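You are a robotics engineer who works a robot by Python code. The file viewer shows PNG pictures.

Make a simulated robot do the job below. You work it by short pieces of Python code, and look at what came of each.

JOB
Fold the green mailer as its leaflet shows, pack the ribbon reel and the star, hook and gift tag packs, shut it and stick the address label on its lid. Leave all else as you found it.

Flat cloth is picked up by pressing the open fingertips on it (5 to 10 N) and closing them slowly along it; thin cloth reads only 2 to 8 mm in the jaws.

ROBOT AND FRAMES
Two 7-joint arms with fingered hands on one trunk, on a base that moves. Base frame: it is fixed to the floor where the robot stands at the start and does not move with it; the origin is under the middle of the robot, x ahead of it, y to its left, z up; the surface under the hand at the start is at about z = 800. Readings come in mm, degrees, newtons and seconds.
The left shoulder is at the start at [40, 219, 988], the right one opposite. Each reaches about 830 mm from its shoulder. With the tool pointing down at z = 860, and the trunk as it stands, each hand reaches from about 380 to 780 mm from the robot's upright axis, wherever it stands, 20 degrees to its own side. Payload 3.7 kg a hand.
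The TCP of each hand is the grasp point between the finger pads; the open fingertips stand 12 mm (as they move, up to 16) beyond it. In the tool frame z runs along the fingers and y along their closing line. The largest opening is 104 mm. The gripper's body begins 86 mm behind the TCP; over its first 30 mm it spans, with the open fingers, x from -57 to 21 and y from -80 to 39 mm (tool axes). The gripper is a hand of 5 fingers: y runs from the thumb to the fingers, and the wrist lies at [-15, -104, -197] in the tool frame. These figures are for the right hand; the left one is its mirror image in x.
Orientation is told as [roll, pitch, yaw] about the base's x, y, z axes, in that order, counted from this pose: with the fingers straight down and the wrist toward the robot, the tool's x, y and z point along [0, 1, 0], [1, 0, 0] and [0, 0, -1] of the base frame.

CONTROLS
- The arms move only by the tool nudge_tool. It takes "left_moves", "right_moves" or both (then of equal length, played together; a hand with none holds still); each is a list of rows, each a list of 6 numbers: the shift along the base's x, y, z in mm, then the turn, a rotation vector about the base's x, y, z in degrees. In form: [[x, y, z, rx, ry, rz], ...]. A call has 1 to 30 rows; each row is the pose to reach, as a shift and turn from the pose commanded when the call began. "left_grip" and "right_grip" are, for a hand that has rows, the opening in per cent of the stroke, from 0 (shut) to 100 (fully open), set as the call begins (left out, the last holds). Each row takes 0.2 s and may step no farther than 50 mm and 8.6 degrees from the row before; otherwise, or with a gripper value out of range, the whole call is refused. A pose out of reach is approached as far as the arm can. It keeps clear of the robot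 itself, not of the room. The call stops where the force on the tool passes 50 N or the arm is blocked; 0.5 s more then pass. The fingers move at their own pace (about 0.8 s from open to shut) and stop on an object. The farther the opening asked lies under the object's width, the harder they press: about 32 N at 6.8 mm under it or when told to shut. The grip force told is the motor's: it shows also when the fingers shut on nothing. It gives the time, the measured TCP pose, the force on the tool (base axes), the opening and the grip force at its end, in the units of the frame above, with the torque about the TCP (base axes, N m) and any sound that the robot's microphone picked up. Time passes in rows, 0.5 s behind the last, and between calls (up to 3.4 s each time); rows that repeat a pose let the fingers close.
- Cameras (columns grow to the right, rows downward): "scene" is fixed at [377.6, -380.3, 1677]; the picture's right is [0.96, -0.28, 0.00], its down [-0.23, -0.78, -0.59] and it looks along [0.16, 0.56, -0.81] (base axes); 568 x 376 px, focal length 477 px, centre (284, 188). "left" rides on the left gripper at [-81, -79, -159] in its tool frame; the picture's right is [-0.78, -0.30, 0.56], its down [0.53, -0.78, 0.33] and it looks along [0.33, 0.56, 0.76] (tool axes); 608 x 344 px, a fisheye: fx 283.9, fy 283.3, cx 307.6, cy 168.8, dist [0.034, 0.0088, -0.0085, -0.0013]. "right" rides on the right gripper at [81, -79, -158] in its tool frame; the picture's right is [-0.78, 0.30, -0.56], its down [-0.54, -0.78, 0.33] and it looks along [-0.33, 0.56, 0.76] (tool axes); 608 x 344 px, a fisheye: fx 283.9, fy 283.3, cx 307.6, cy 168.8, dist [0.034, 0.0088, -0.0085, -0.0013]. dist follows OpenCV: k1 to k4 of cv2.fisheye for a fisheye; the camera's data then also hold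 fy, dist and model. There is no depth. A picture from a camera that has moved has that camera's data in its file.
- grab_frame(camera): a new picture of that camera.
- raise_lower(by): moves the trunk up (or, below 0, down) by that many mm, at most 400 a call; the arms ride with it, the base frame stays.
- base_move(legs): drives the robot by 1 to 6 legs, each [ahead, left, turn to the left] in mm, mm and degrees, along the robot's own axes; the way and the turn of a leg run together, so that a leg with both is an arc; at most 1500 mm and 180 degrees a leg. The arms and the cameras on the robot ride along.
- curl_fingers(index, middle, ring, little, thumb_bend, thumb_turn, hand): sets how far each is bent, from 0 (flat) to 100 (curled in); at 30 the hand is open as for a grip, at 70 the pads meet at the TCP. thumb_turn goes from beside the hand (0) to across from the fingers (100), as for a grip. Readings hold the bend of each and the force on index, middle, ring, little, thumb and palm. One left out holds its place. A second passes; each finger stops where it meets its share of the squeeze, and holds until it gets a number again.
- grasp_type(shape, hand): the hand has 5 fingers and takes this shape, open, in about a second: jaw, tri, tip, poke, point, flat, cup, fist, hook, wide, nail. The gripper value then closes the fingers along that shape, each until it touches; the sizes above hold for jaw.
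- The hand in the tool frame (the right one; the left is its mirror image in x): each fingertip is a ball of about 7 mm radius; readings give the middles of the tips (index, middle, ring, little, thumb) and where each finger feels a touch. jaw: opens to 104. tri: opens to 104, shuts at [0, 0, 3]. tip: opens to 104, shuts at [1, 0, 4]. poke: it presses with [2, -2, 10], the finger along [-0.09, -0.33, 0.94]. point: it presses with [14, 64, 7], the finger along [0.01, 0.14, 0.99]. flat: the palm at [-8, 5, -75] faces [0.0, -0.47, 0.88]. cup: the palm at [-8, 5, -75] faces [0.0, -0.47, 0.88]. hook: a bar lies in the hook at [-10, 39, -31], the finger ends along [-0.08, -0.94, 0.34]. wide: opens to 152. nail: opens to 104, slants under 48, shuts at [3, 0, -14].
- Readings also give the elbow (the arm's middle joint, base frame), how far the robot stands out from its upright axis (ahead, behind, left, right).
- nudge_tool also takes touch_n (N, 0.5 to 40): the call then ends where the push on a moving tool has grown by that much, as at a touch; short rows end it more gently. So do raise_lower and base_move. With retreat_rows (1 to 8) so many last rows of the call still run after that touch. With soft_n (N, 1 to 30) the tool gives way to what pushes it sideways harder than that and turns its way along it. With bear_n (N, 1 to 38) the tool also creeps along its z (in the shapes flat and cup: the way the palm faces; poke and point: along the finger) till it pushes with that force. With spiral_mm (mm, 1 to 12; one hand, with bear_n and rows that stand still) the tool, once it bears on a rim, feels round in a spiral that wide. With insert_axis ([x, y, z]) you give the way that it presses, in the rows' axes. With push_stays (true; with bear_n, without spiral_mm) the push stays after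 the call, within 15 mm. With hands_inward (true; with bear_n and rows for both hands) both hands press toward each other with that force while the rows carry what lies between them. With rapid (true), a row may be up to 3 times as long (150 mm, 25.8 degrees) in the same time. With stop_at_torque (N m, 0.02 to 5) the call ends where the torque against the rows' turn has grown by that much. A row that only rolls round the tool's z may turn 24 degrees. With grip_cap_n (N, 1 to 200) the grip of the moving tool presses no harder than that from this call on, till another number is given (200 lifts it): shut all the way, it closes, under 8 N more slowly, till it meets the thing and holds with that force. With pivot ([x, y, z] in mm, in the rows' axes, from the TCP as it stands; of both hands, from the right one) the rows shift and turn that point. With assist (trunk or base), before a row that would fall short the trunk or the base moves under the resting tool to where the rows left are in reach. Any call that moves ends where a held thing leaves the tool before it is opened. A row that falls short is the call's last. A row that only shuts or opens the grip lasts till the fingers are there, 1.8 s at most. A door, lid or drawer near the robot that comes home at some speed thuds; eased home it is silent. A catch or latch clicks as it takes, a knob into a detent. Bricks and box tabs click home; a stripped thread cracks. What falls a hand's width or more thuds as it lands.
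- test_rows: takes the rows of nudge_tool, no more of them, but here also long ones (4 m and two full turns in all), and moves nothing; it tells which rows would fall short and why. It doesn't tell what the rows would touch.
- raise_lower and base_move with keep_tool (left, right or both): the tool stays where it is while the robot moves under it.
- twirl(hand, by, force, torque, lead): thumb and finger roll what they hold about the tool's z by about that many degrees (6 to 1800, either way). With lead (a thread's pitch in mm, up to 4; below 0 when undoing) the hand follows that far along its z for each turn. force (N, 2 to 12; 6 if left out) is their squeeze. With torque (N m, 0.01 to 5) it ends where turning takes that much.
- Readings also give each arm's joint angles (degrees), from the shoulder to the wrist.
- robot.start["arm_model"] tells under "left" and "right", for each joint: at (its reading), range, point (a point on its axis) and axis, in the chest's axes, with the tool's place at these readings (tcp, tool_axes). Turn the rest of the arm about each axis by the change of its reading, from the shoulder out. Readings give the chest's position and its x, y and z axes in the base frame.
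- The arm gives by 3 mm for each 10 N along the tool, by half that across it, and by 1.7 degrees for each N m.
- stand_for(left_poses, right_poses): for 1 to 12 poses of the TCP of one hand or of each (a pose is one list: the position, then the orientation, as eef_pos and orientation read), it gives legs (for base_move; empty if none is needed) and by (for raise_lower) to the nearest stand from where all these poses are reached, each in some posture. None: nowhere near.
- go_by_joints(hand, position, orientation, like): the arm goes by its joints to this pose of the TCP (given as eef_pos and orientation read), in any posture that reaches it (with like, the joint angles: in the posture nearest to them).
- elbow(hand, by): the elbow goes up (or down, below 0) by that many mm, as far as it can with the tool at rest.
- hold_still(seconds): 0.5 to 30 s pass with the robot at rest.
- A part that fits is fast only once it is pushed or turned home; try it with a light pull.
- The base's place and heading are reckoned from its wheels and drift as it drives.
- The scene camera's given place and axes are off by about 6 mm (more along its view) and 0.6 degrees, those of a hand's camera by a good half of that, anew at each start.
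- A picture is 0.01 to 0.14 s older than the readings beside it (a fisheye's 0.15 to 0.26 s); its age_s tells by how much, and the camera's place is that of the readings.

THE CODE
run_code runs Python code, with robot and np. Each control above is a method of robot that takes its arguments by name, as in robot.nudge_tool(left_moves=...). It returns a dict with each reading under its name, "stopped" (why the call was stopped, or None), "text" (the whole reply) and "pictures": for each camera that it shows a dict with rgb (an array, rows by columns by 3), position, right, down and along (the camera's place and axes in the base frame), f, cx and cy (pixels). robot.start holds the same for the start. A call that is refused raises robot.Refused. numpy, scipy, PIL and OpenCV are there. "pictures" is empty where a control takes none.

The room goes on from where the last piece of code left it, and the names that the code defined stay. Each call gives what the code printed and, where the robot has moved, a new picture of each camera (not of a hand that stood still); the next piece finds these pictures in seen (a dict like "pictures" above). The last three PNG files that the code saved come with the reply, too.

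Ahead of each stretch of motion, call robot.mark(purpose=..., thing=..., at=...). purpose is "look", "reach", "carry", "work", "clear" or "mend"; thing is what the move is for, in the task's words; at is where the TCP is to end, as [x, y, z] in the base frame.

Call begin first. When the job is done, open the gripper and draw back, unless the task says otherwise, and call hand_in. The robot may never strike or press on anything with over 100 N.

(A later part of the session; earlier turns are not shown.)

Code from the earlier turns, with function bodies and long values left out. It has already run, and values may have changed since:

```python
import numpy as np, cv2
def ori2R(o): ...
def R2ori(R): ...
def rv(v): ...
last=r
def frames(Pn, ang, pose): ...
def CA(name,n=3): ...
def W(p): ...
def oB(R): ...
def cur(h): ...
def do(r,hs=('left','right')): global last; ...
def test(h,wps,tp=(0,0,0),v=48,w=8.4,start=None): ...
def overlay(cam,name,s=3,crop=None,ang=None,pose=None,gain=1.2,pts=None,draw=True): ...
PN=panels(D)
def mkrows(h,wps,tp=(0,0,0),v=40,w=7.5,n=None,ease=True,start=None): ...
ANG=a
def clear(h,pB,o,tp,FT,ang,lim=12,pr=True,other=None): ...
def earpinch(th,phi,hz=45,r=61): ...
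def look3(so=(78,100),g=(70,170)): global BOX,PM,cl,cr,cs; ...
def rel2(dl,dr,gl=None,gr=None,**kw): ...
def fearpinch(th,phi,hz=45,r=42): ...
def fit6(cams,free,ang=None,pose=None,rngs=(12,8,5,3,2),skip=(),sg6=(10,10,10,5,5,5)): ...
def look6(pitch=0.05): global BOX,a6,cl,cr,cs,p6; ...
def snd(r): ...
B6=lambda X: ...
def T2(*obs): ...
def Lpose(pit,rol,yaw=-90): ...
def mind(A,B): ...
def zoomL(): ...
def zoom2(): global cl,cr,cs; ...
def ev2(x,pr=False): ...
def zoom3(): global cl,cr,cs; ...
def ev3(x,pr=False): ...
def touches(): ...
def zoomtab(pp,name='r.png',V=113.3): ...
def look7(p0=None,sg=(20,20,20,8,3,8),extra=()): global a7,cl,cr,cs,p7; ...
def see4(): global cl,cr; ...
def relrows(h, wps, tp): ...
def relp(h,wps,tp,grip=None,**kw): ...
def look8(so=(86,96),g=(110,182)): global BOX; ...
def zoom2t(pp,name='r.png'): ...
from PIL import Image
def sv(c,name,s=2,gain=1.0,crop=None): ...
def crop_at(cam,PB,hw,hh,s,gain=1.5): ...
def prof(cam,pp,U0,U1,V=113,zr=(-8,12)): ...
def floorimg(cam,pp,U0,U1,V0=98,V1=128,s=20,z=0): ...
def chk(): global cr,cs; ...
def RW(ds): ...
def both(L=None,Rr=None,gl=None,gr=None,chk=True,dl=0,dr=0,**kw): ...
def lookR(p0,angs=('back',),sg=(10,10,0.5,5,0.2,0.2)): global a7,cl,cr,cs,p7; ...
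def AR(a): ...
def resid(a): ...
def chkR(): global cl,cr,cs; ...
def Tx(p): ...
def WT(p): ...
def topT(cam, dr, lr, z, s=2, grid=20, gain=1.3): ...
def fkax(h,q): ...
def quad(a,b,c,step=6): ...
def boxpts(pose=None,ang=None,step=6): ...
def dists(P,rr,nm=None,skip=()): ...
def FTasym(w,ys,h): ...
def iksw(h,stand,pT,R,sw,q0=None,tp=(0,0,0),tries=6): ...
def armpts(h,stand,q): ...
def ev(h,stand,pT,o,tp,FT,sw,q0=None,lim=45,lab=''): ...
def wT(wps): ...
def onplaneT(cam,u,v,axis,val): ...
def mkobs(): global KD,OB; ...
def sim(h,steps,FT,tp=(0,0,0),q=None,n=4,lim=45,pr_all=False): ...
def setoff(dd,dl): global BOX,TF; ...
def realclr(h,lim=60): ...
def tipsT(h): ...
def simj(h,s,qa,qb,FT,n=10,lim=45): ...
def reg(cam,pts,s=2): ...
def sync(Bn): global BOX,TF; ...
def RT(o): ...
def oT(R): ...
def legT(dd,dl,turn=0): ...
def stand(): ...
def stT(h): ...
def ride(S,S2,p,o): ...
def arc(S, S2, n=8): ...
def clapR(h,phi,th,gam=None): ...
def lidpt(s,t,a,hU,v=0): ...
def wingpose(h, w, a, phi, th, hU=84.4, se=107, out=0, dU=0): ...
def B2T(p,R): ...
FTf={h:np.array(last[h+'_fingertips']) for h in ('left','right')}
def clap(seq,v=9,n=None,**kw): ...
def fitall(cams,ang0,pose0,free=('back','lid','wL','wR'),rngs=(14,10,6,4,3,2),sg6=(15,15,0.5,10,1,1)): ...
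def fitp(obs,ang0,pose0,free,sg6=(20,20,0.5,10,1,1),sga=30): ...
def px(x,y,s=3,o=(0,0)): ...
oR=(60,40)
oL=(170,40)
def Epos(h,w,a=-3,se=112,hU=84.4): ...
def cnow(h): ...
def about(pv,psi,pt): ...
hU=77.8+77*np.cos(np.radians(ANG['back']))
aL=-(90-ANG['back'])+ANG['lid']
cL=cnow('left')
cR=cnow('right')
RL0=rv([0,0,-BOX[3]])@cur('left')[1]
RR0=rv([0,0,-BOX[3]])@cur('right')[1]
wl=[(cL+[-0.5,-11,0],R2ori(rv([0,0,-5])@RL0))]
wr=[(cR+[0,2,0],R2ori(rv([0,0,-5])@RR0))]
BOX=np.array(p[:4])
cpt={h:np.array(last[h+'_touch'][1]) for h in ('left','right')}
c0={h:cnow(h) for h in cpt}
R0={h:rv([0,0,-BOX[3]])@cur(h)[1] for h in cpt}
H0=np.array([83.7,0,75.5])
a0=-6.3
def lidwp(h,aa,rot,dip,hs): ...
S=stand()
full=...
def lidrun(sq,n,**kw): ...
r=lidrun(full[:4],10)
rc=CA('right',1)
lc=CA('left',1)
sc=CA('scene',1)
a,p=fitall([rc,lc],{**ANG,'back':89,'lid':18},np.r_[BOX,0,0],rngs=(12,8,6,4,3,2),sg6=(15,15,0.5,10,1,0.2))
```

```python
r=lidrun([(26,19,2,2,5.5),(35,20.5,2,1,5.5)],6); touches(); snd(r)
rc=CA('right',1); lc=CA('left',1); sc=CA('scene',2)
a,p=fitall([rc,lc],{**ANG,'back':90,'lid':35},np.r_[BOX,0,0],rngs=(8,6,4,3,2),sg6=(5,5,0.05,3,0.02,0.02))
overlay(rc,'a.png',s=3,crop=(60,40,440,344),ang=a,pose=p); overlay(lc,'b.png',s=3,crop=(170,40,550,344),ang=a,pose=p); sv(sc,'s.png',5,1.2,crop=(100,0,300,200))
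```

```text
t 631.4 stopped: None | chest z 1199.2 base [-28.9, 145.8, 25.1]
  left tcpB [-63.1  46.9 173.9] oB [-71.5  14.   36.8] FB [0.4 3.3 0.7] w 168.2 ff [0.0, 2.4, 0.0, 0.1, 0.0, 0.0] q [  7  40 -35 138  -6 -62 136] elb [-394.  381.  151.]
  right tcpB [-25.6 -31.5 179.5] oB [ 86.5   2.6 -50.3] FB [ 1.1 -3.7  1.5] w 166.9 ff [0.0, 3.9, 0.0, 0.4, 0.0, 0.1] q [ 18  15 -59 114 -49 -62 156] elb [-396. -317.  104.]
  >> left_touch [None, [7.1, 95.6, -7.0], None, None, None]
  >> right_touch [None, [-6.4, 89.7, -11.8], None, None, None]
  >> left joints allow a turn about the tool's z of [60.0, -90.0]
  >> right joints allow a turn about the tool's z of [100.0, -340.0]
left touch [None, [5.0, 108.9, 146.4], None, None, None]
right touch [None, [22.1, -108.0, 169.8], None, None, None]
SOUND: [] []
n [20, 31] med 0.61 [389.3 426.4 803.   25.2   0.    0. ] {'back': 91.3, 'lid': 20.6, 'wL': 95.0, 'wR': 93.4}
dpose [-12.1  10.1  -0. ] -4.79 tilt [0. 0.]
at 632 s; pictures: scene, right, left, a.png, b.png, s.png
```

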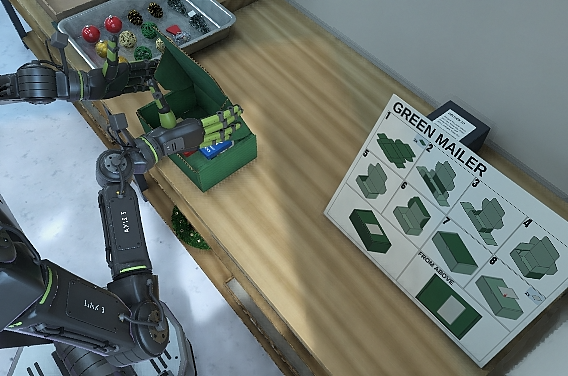

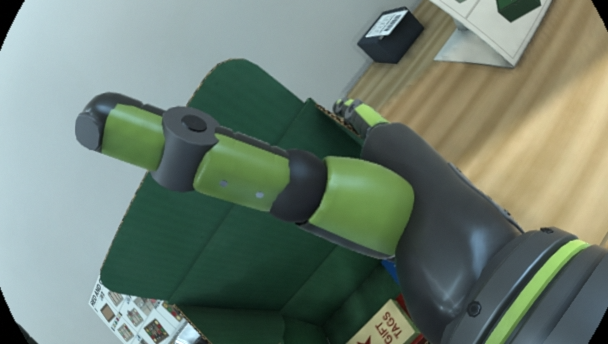

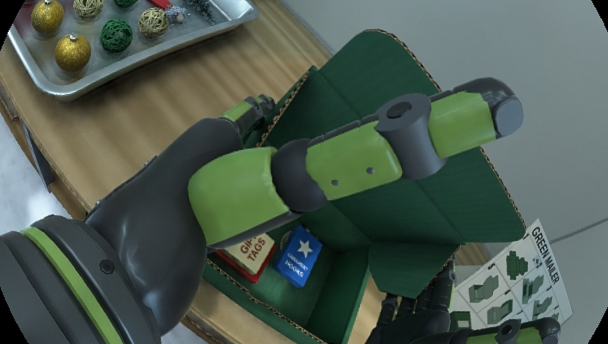

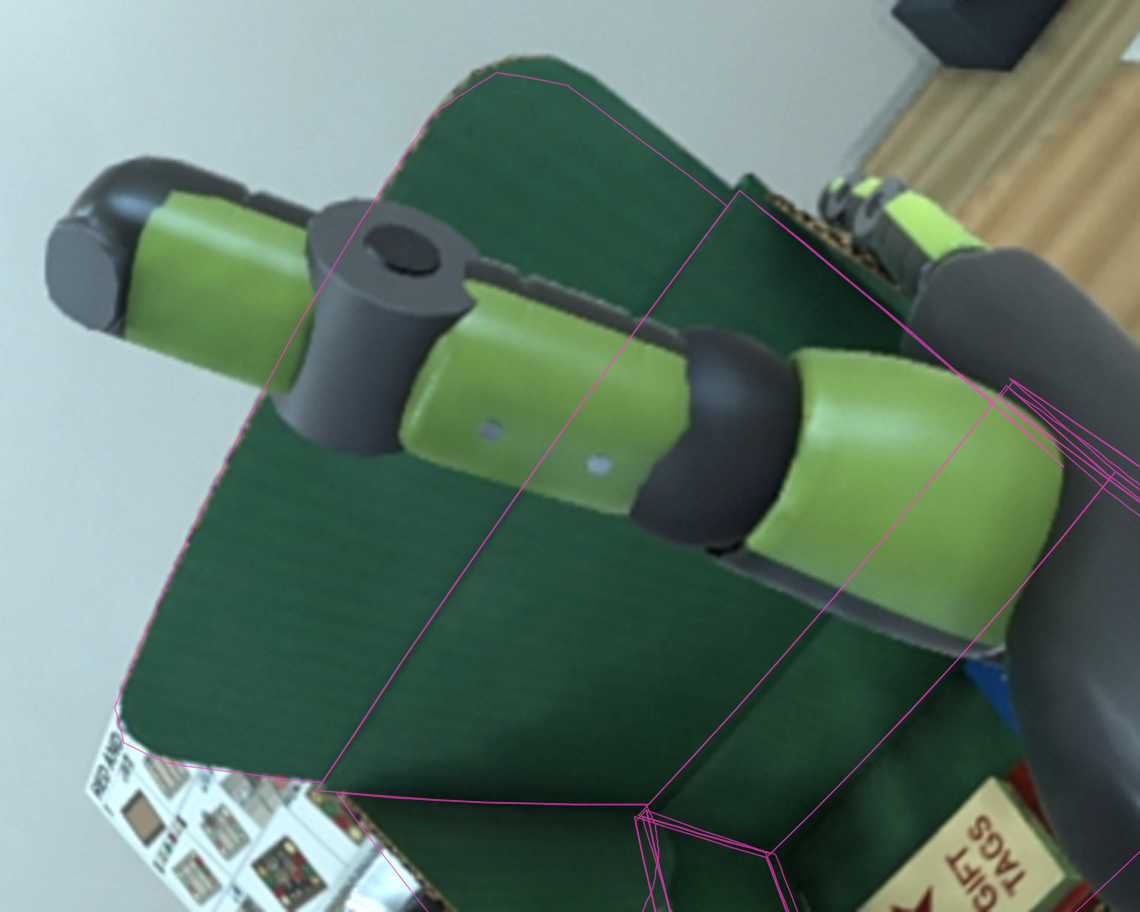

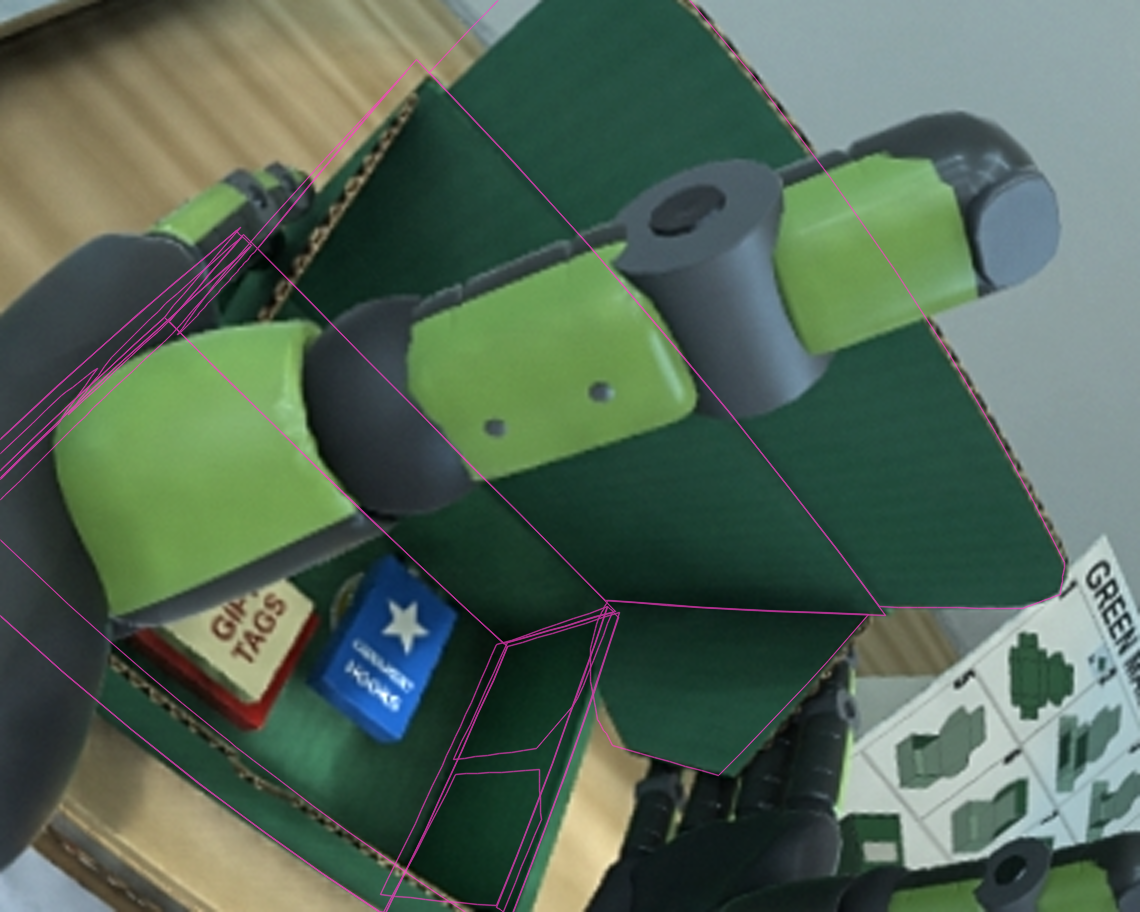

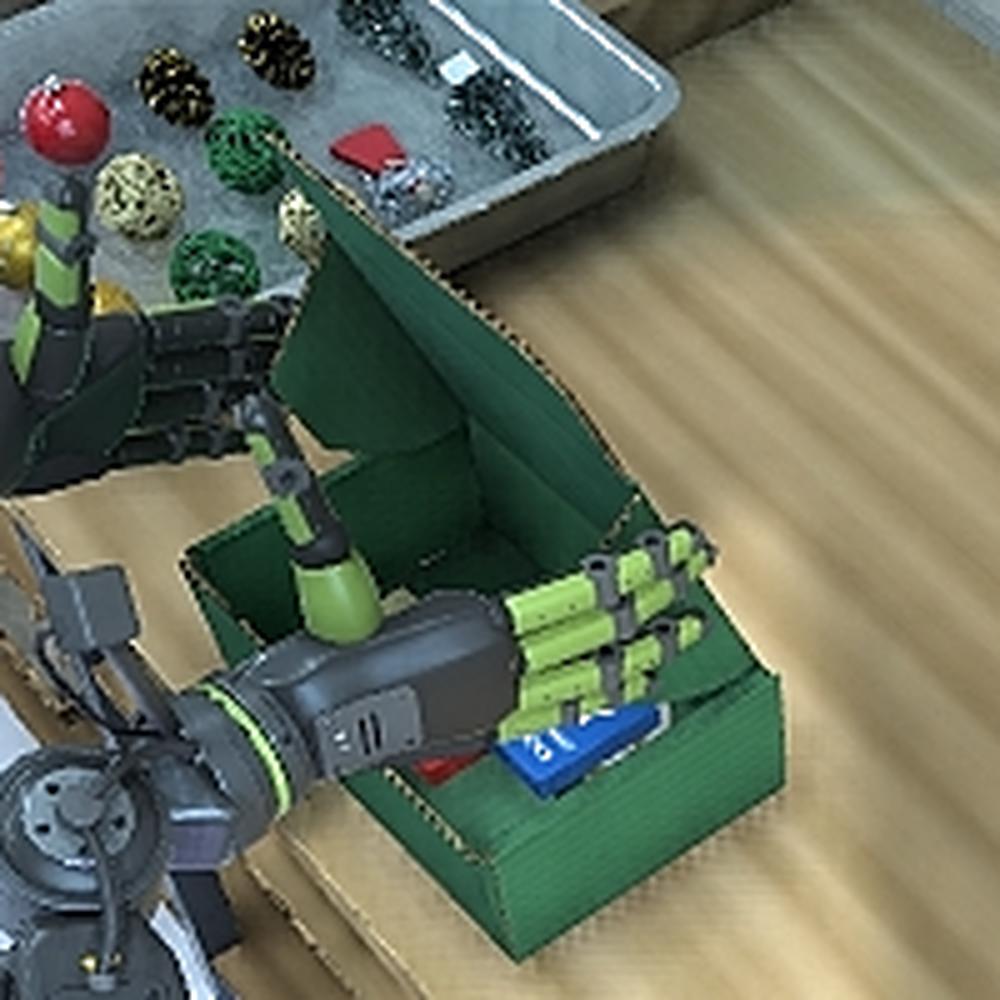

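```python
rc=CA('right',5); lc=CA('left',5); sc=CA('scene',6)
def enh(c,name,crop,s=8,lo=0,hi=110):
    im=c['rgb'][crop[1]:crop[3],crop[0]:crop[2]].astype(float); im=np.clip((im-lo)/(hi-lo),0,1)**0.8*255
    Image.fromarray(im.astype(np.uint8)).resize((im.shape[1]*s,im.shape[0]*s),Image.BICUBIC).save(name)
enh(lc,'a.png',(320,215,440,330)); enh(rc,'b.png',(220,270,340,344)); enh(sc,'s.png',(145,50,265,160),hi=140)
```

```text
at 632 s; pictures: a.png, b.png, s.png
```

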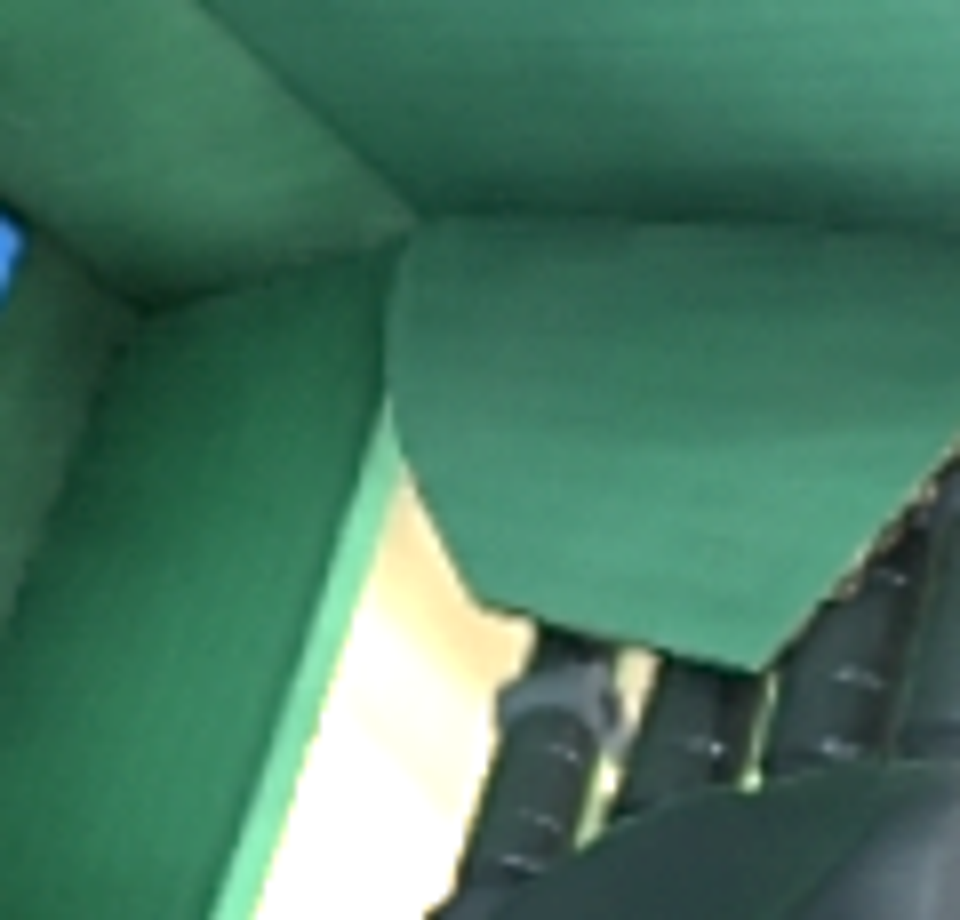

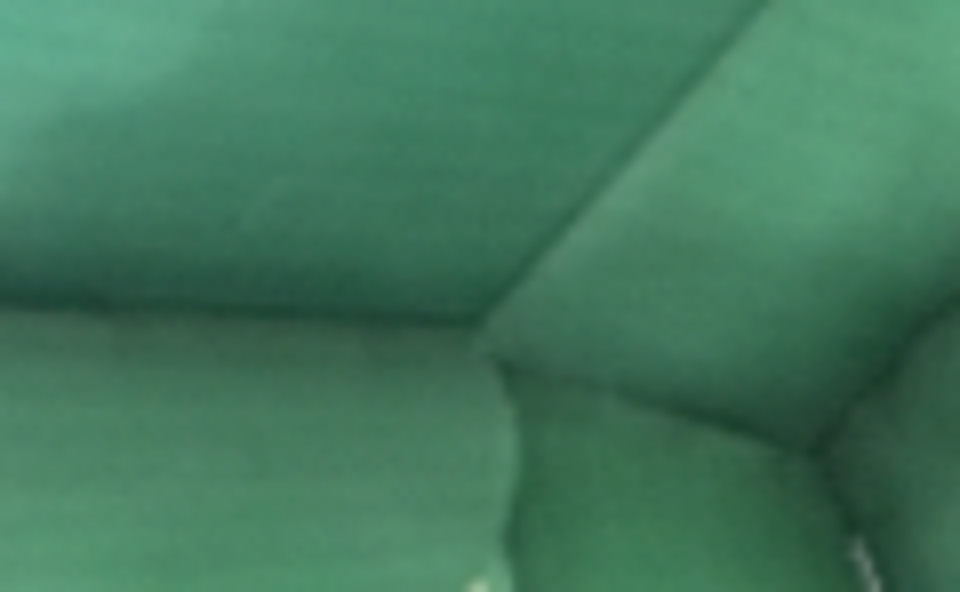

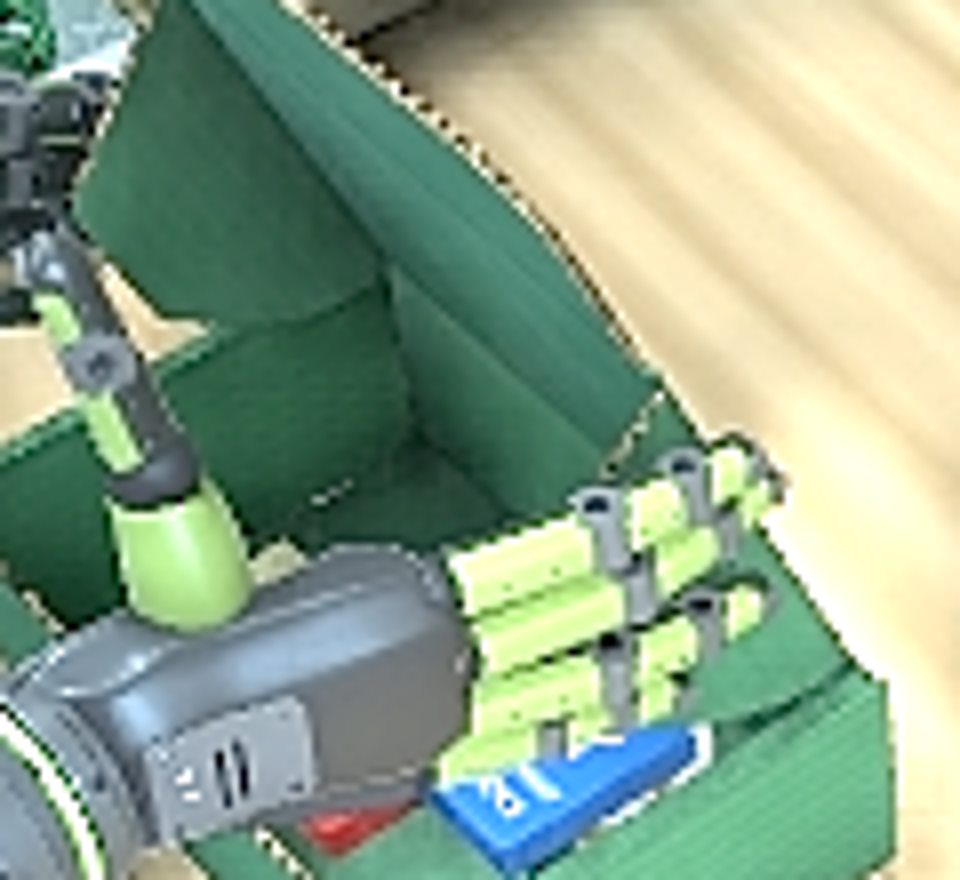

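```python
obs=[(rc,'lid',(306.8,-109.8),px(748,175,3,oR)),(rc,'lid',(154.8,109.8),px(482,322,8,(220,270))),(rc,'base',(77.8,112),px(815,455,8,(220,270))),(rc,'lid',(306.8,109.8),px(326,785,3,oR)),(rc,'tuck',(372,-99.2),px(515,60,3,oR)),(rc,'tuck',(372,99.2),px(126,735,3,oR)),
 (lc,'lid',(154.8,-109.8),px(418,215,8,(320,215))),(lc,'base',(77.8,-112),px(138,312,8,(320,215))),(lc,'wR',(276.8,-177.6),px(762,668,8,(320,215))),(lc,'wR',(221.8,-177.6),px(478,602,8,(320,215))),(lc,'lid',(306.8,109.8),px(428,78,3,oL)),(lc,'lid',(306.8,-109.8),px(878,610,3,oL)),(lc,'tuck',(372,-99.2),px(1062,592,3,oL))]
a,p=fitp(obs,{**ANG,'back':90,'lid':23,'wL':97,'wR':95},np.r_[W([-17,0,0]),BOX[3],0,0],['back','lid','wR'],sg6=(20,20,0.05,10,0.02,0.02))
overlay(rc,'a.png',s=3,crop=(60,40,440,344),ang=a,pose=p); overlay(lc,'b.png',s=3,crop=(170,40,550,344),ang=a,pose=p)
T=frames(PN,a,p)
for h in ('left','right'):
    p_,R_=cur(h); q_=p_+R_@np.array(last[h+'_touch'][1]); L=(q_-T['lid'][1])@T['lid'][0]; print(h,'s,V,t',(L-[154.8,0,0]).round(1))
```

```text
dpose [-18.7   5.3  -0. ] -2.94 tilt [0. 0.] {'back': 85.7, 'lid': 26.3, 'wR': 90.2} res [-0.7 -0.5 -2.4 -2.3  0.5 -0.9 -1.6  0.9 -0.5 -2.9  0.1  0.2  1.3 -3.2 -1.2  0.5 -0.   0.6  0.2 -1.1 -1.  -1.   4.1  0.4  0.2  0.5]
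left s,V,t [ 89.  104.7  34.4]
right s,V,t [ 100.1 -111.1   -0.5]
at 632 s; pictures: a.png, b.png
```

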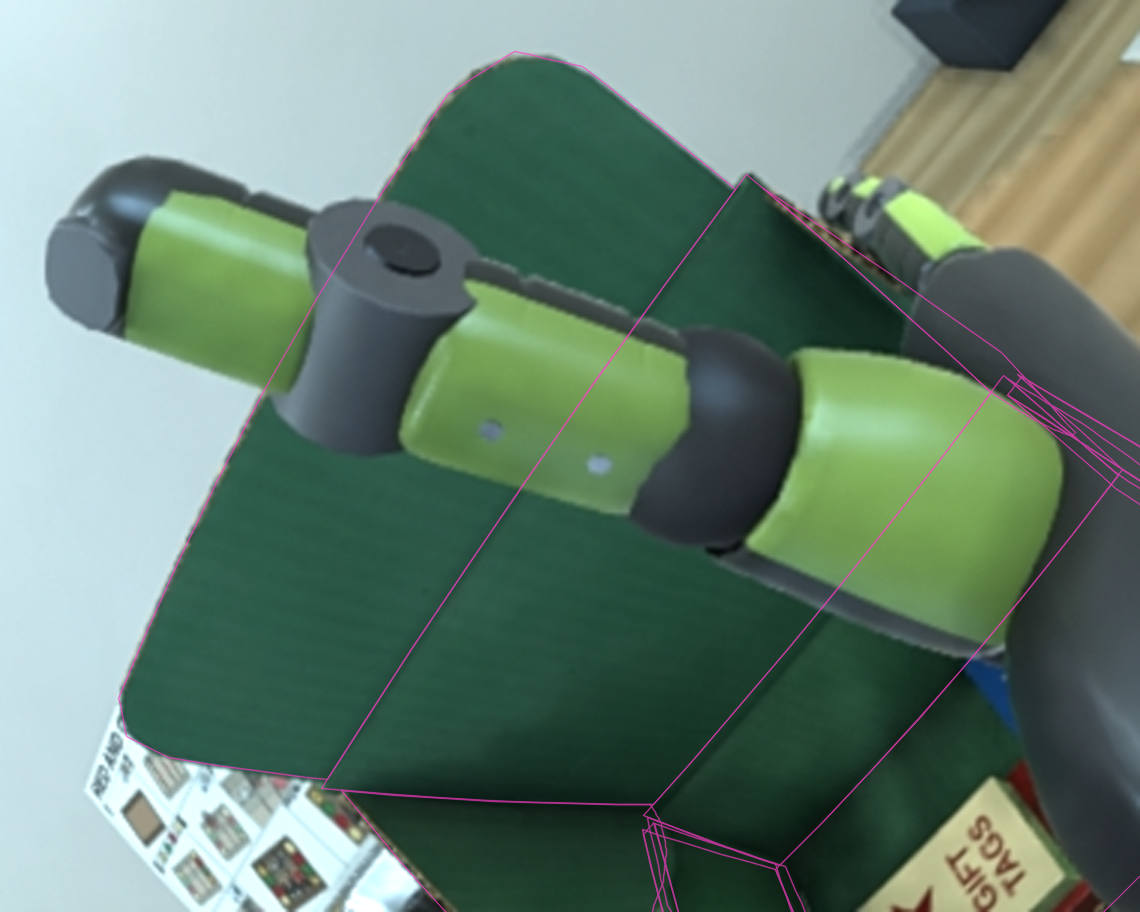

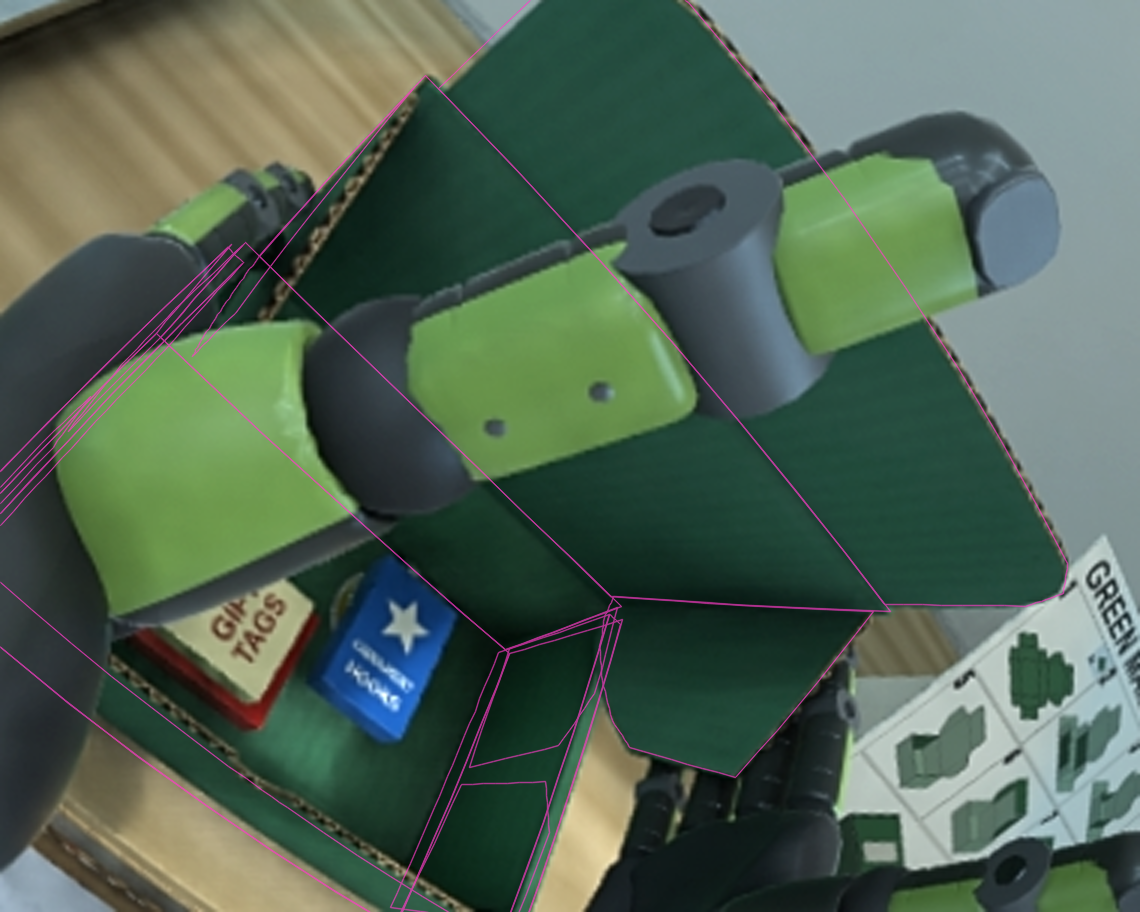

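```python
BOX=np.array(p[:4]); BOX[2]=803; ANG.update({k:a[k] for k in ('back','lid','wR')}); ANG['wL']=103; mkobs()
robot.mark(purpose='work',thing='right lid wing',at=cur('right')[0].round().tolist())
r=do(robot.curl_fingers(ring=4,little=10,hand='right')); touches(); snd(r); print(last['right_bend'],last['right_fingertips'])
rc=CA('right',2); lc=CA('left',3); sc=CA('scene',3)
enh(lc,'a.png',(320,215,440,330)); enh(sc,'s.png',(145,50,265,160),hi=140); overlay(lc,'b.png',s=3,crop=(170,40,550,344))
```

```text
t 632.6 stopped: None | chest z 1199.2 base [-28.9, 145.8, 25.1]
  left tcpB [-46.6  39.  173.8] oB [-71.3  14.   39.7] FB [-0.9  2.7  0.9] w 168.2 ff [0.0, 2.3, 0.1, 0.0, 0.1, 0.0] q [  7  40 -35 138  -6 -62 136] elb [-394.  356.  151.]
  right tcpB [ -8.3 -37.5 178.5] oB [ 86.7   2.4 -47.2] FB [ 0.9 -3.4  0.8] w 166.9 ff [0.0, 2.4, 0.0, 1.5, 0.1, 0.0] q [ 18  15 -59 114 -50 -61 156] elb [-360. -342.  105.]
  >> left_mean force [-0.87, 2.25, 0.96]
  >> left_touch [None, [7.0, 94.9, -6.1], None, None, None]
  >> right_mean force [2.5, -3.05, 1.28]
  >> right_touch [None, [-6.3, 89.7, -8.1], None, [-49.8, 66.5, -26.6], None]
left touch [None, [18.2, 103.3, 146.3], None, None, None]
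right touch [None, [46.3, -108.8, 168.9], None, [13.9, -104.8, 127.6], None]
SOUND: [] []
[2.0, 8.0, 4.0, 10.0, 3.0, 0.0] [[11.1, 93.2, -22.6], [-7.0, 95.4, -9.3], [-32.1, 93.3, -19.8], [-50.1, 70.1, -29.9], [107.2, -45.1, -88.7]]
at 633 s; pictures: scene, a.png, s.png, b.png
```

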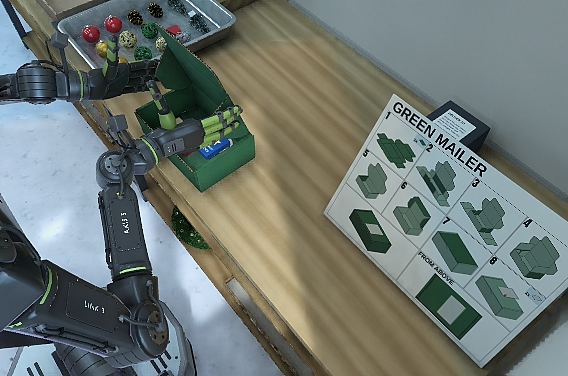

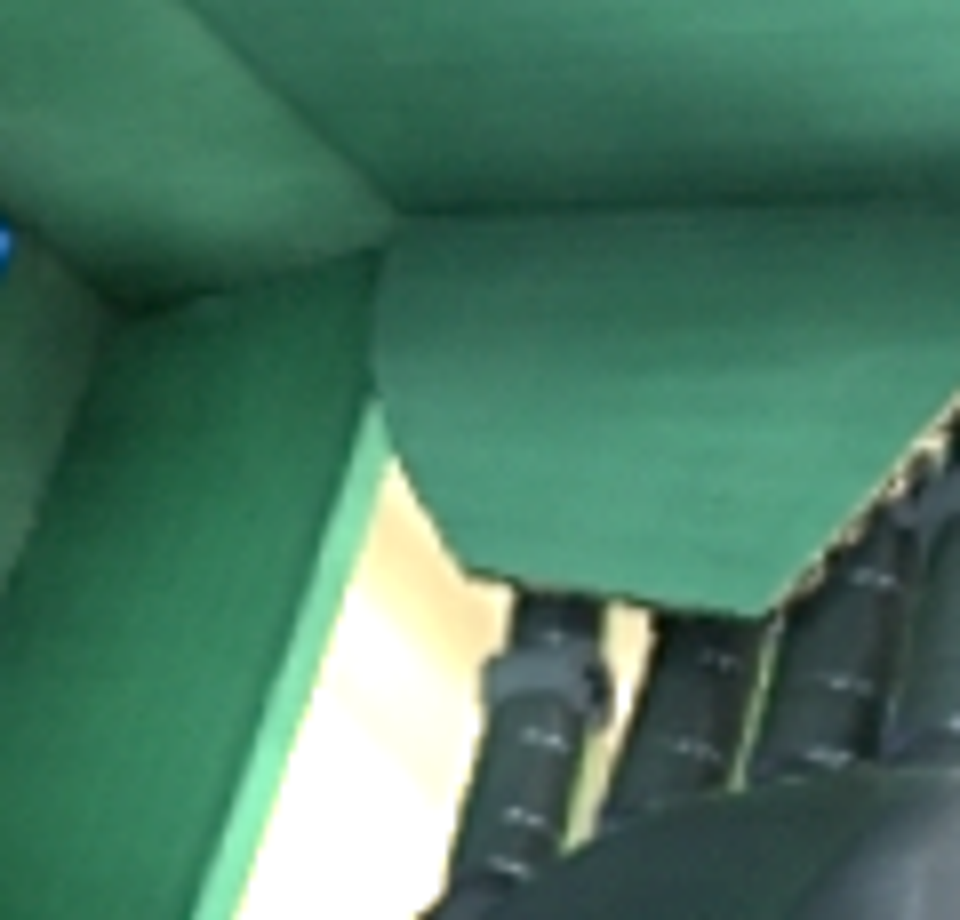

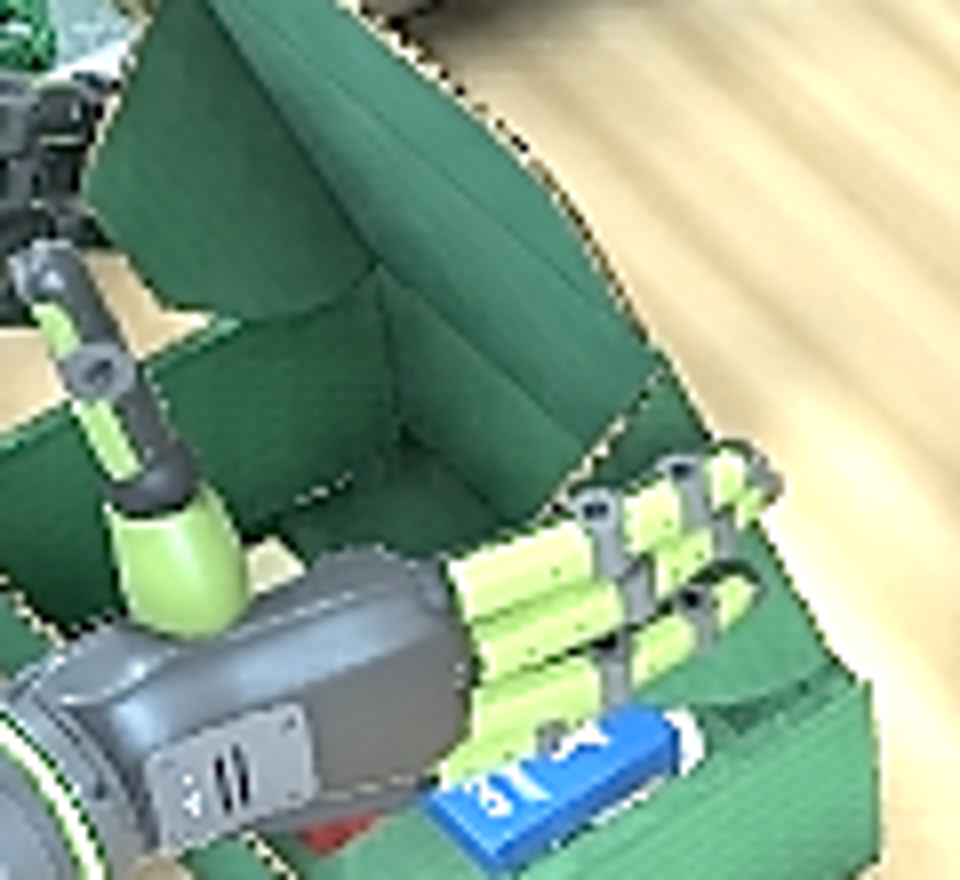

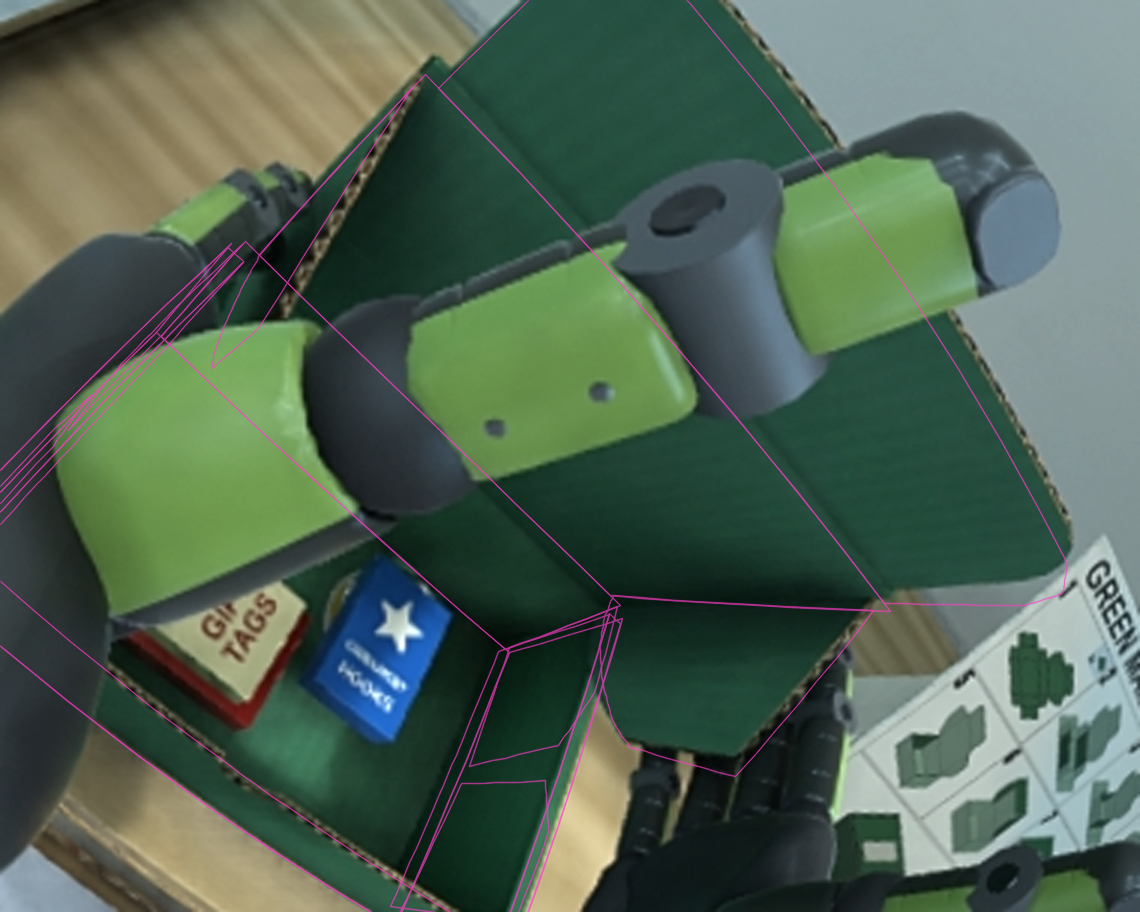

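```python
a,p=fitall([rc,lc],{**ANG,'lid':24.5,'wR':96},np.r_[W([-1,3,0]),BOX[3]-0.5,0,0],free=('lid','wR'),rngs=(6,4,3,2),sg6=(5,5,0.05,3,0.02,0.02))
BOX=np.array(p[:4]); BOX[2]=803; ANG.update({k:a[k] for k in ('lid','wR')}); mkobs()
cpt={h:np.array(last[h+'_touch'][1]) for h in ('left','right')}
c0={h:cnow(h) for h in cpt}; R0={h:rv([0,0,-BOX[3]])@cur(h)[1] for h in cpt}
H0=np.array([83.5,0,76.5]); a0=ANG['lid']-4.3; print(c0,a0)
robot.mark(purpose='work',thing='lid',at=W([-45,-35,160]).round().tolist())
r=lidrun([(a0+5,1.5,0,2,-1),(a0+10,3,0,3,-2),(a0+15,4,0,3,-3)],7); touches(); snd(r)
rc=CA('right',1); lc=CA('left',1); sc=CA('scene',2)
a,p=fitall([rc,lc],{**ANG,'lid':ANG['lid']+13},np.r_[BOX,0,0],free=('lid','wR'),rngs=(12,8,6,4,3,2),sg6=(5,5,0.05,3,0.02,0.02))
overlay(rc,'a.png',s=3,crop=(60,40,440,344),ang=a,pose=p); overlay(lc,'b.png',s=3,crop=(170,40,550,344),ang=a,pose=p); sv(sc,'s.png',5,1.2,crop=(100,0,300,200))
```

```text
n [22, 26] med 0.28 [383.9 419.2 803.   27.   -0.    0. ] {'lid': 24.1, 'wR': 95.0}
dpose [-1.7  1.2  0. ] -0.04 tilt [-0.  0.]
{'left': array([ 19.8, 102.2, 146.3]), 'right': array([  48.1, -110. ,  168.9])} 19.772802053213237
t 634.7 stopped: None | chest z 1198.6 base [-28.9, 145.8, 25.1]
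  left tcpB [-57.5  36.8 152.3] oB [-71.4  14.1  39.8] FB [-0.3  1.1  1.4] w 168.2 ff [0.0, 1.1, 0.1, 0.1, 0.0, 0.0] q [  2  41 -36 137 -11 -58 138] elb [-414.  357.  149.]
  right tcpB [-26.1 -38.6 158.1] oB [ 89.3  -0.1 -46.9] FB [ 0.4 -1.1  0.8] w 166.9 ff [0.0, 2.0, 0.0, 0.0, 0.1, 0.1] q [ 11  15 -58 111 -62 -56 162] elb [-392. -346.   92.]
  >> left_touch [None, [6.9, 92.9, -3.8], None, None, None]
  >> right_touch [None, [-8.0, 92.4, -5.8], None, None, None]
  >> left joints allow a turn about the tool's z of [50.0, -90.0]
  >> right joints allow a turn about the tool's z of [110.0, -270.0]
left touch [None, [7.1, 98.1, 124.5], None, None, None]
right touch [None, [32.7, -110.1, 150.3], None, None, None]
SOUND: [] []
n [24, 21] med 0.33 [378.2 420.8 803.   25.4  -0.   -0. ] {'lid': 19.2, 'wR': 95.0}
dpose [-4.4  4.  -0. ] -1.68 tilt [-0. -0.]
at 635 s; pictures: scene, right, left, a.png, b.png, s.png
```

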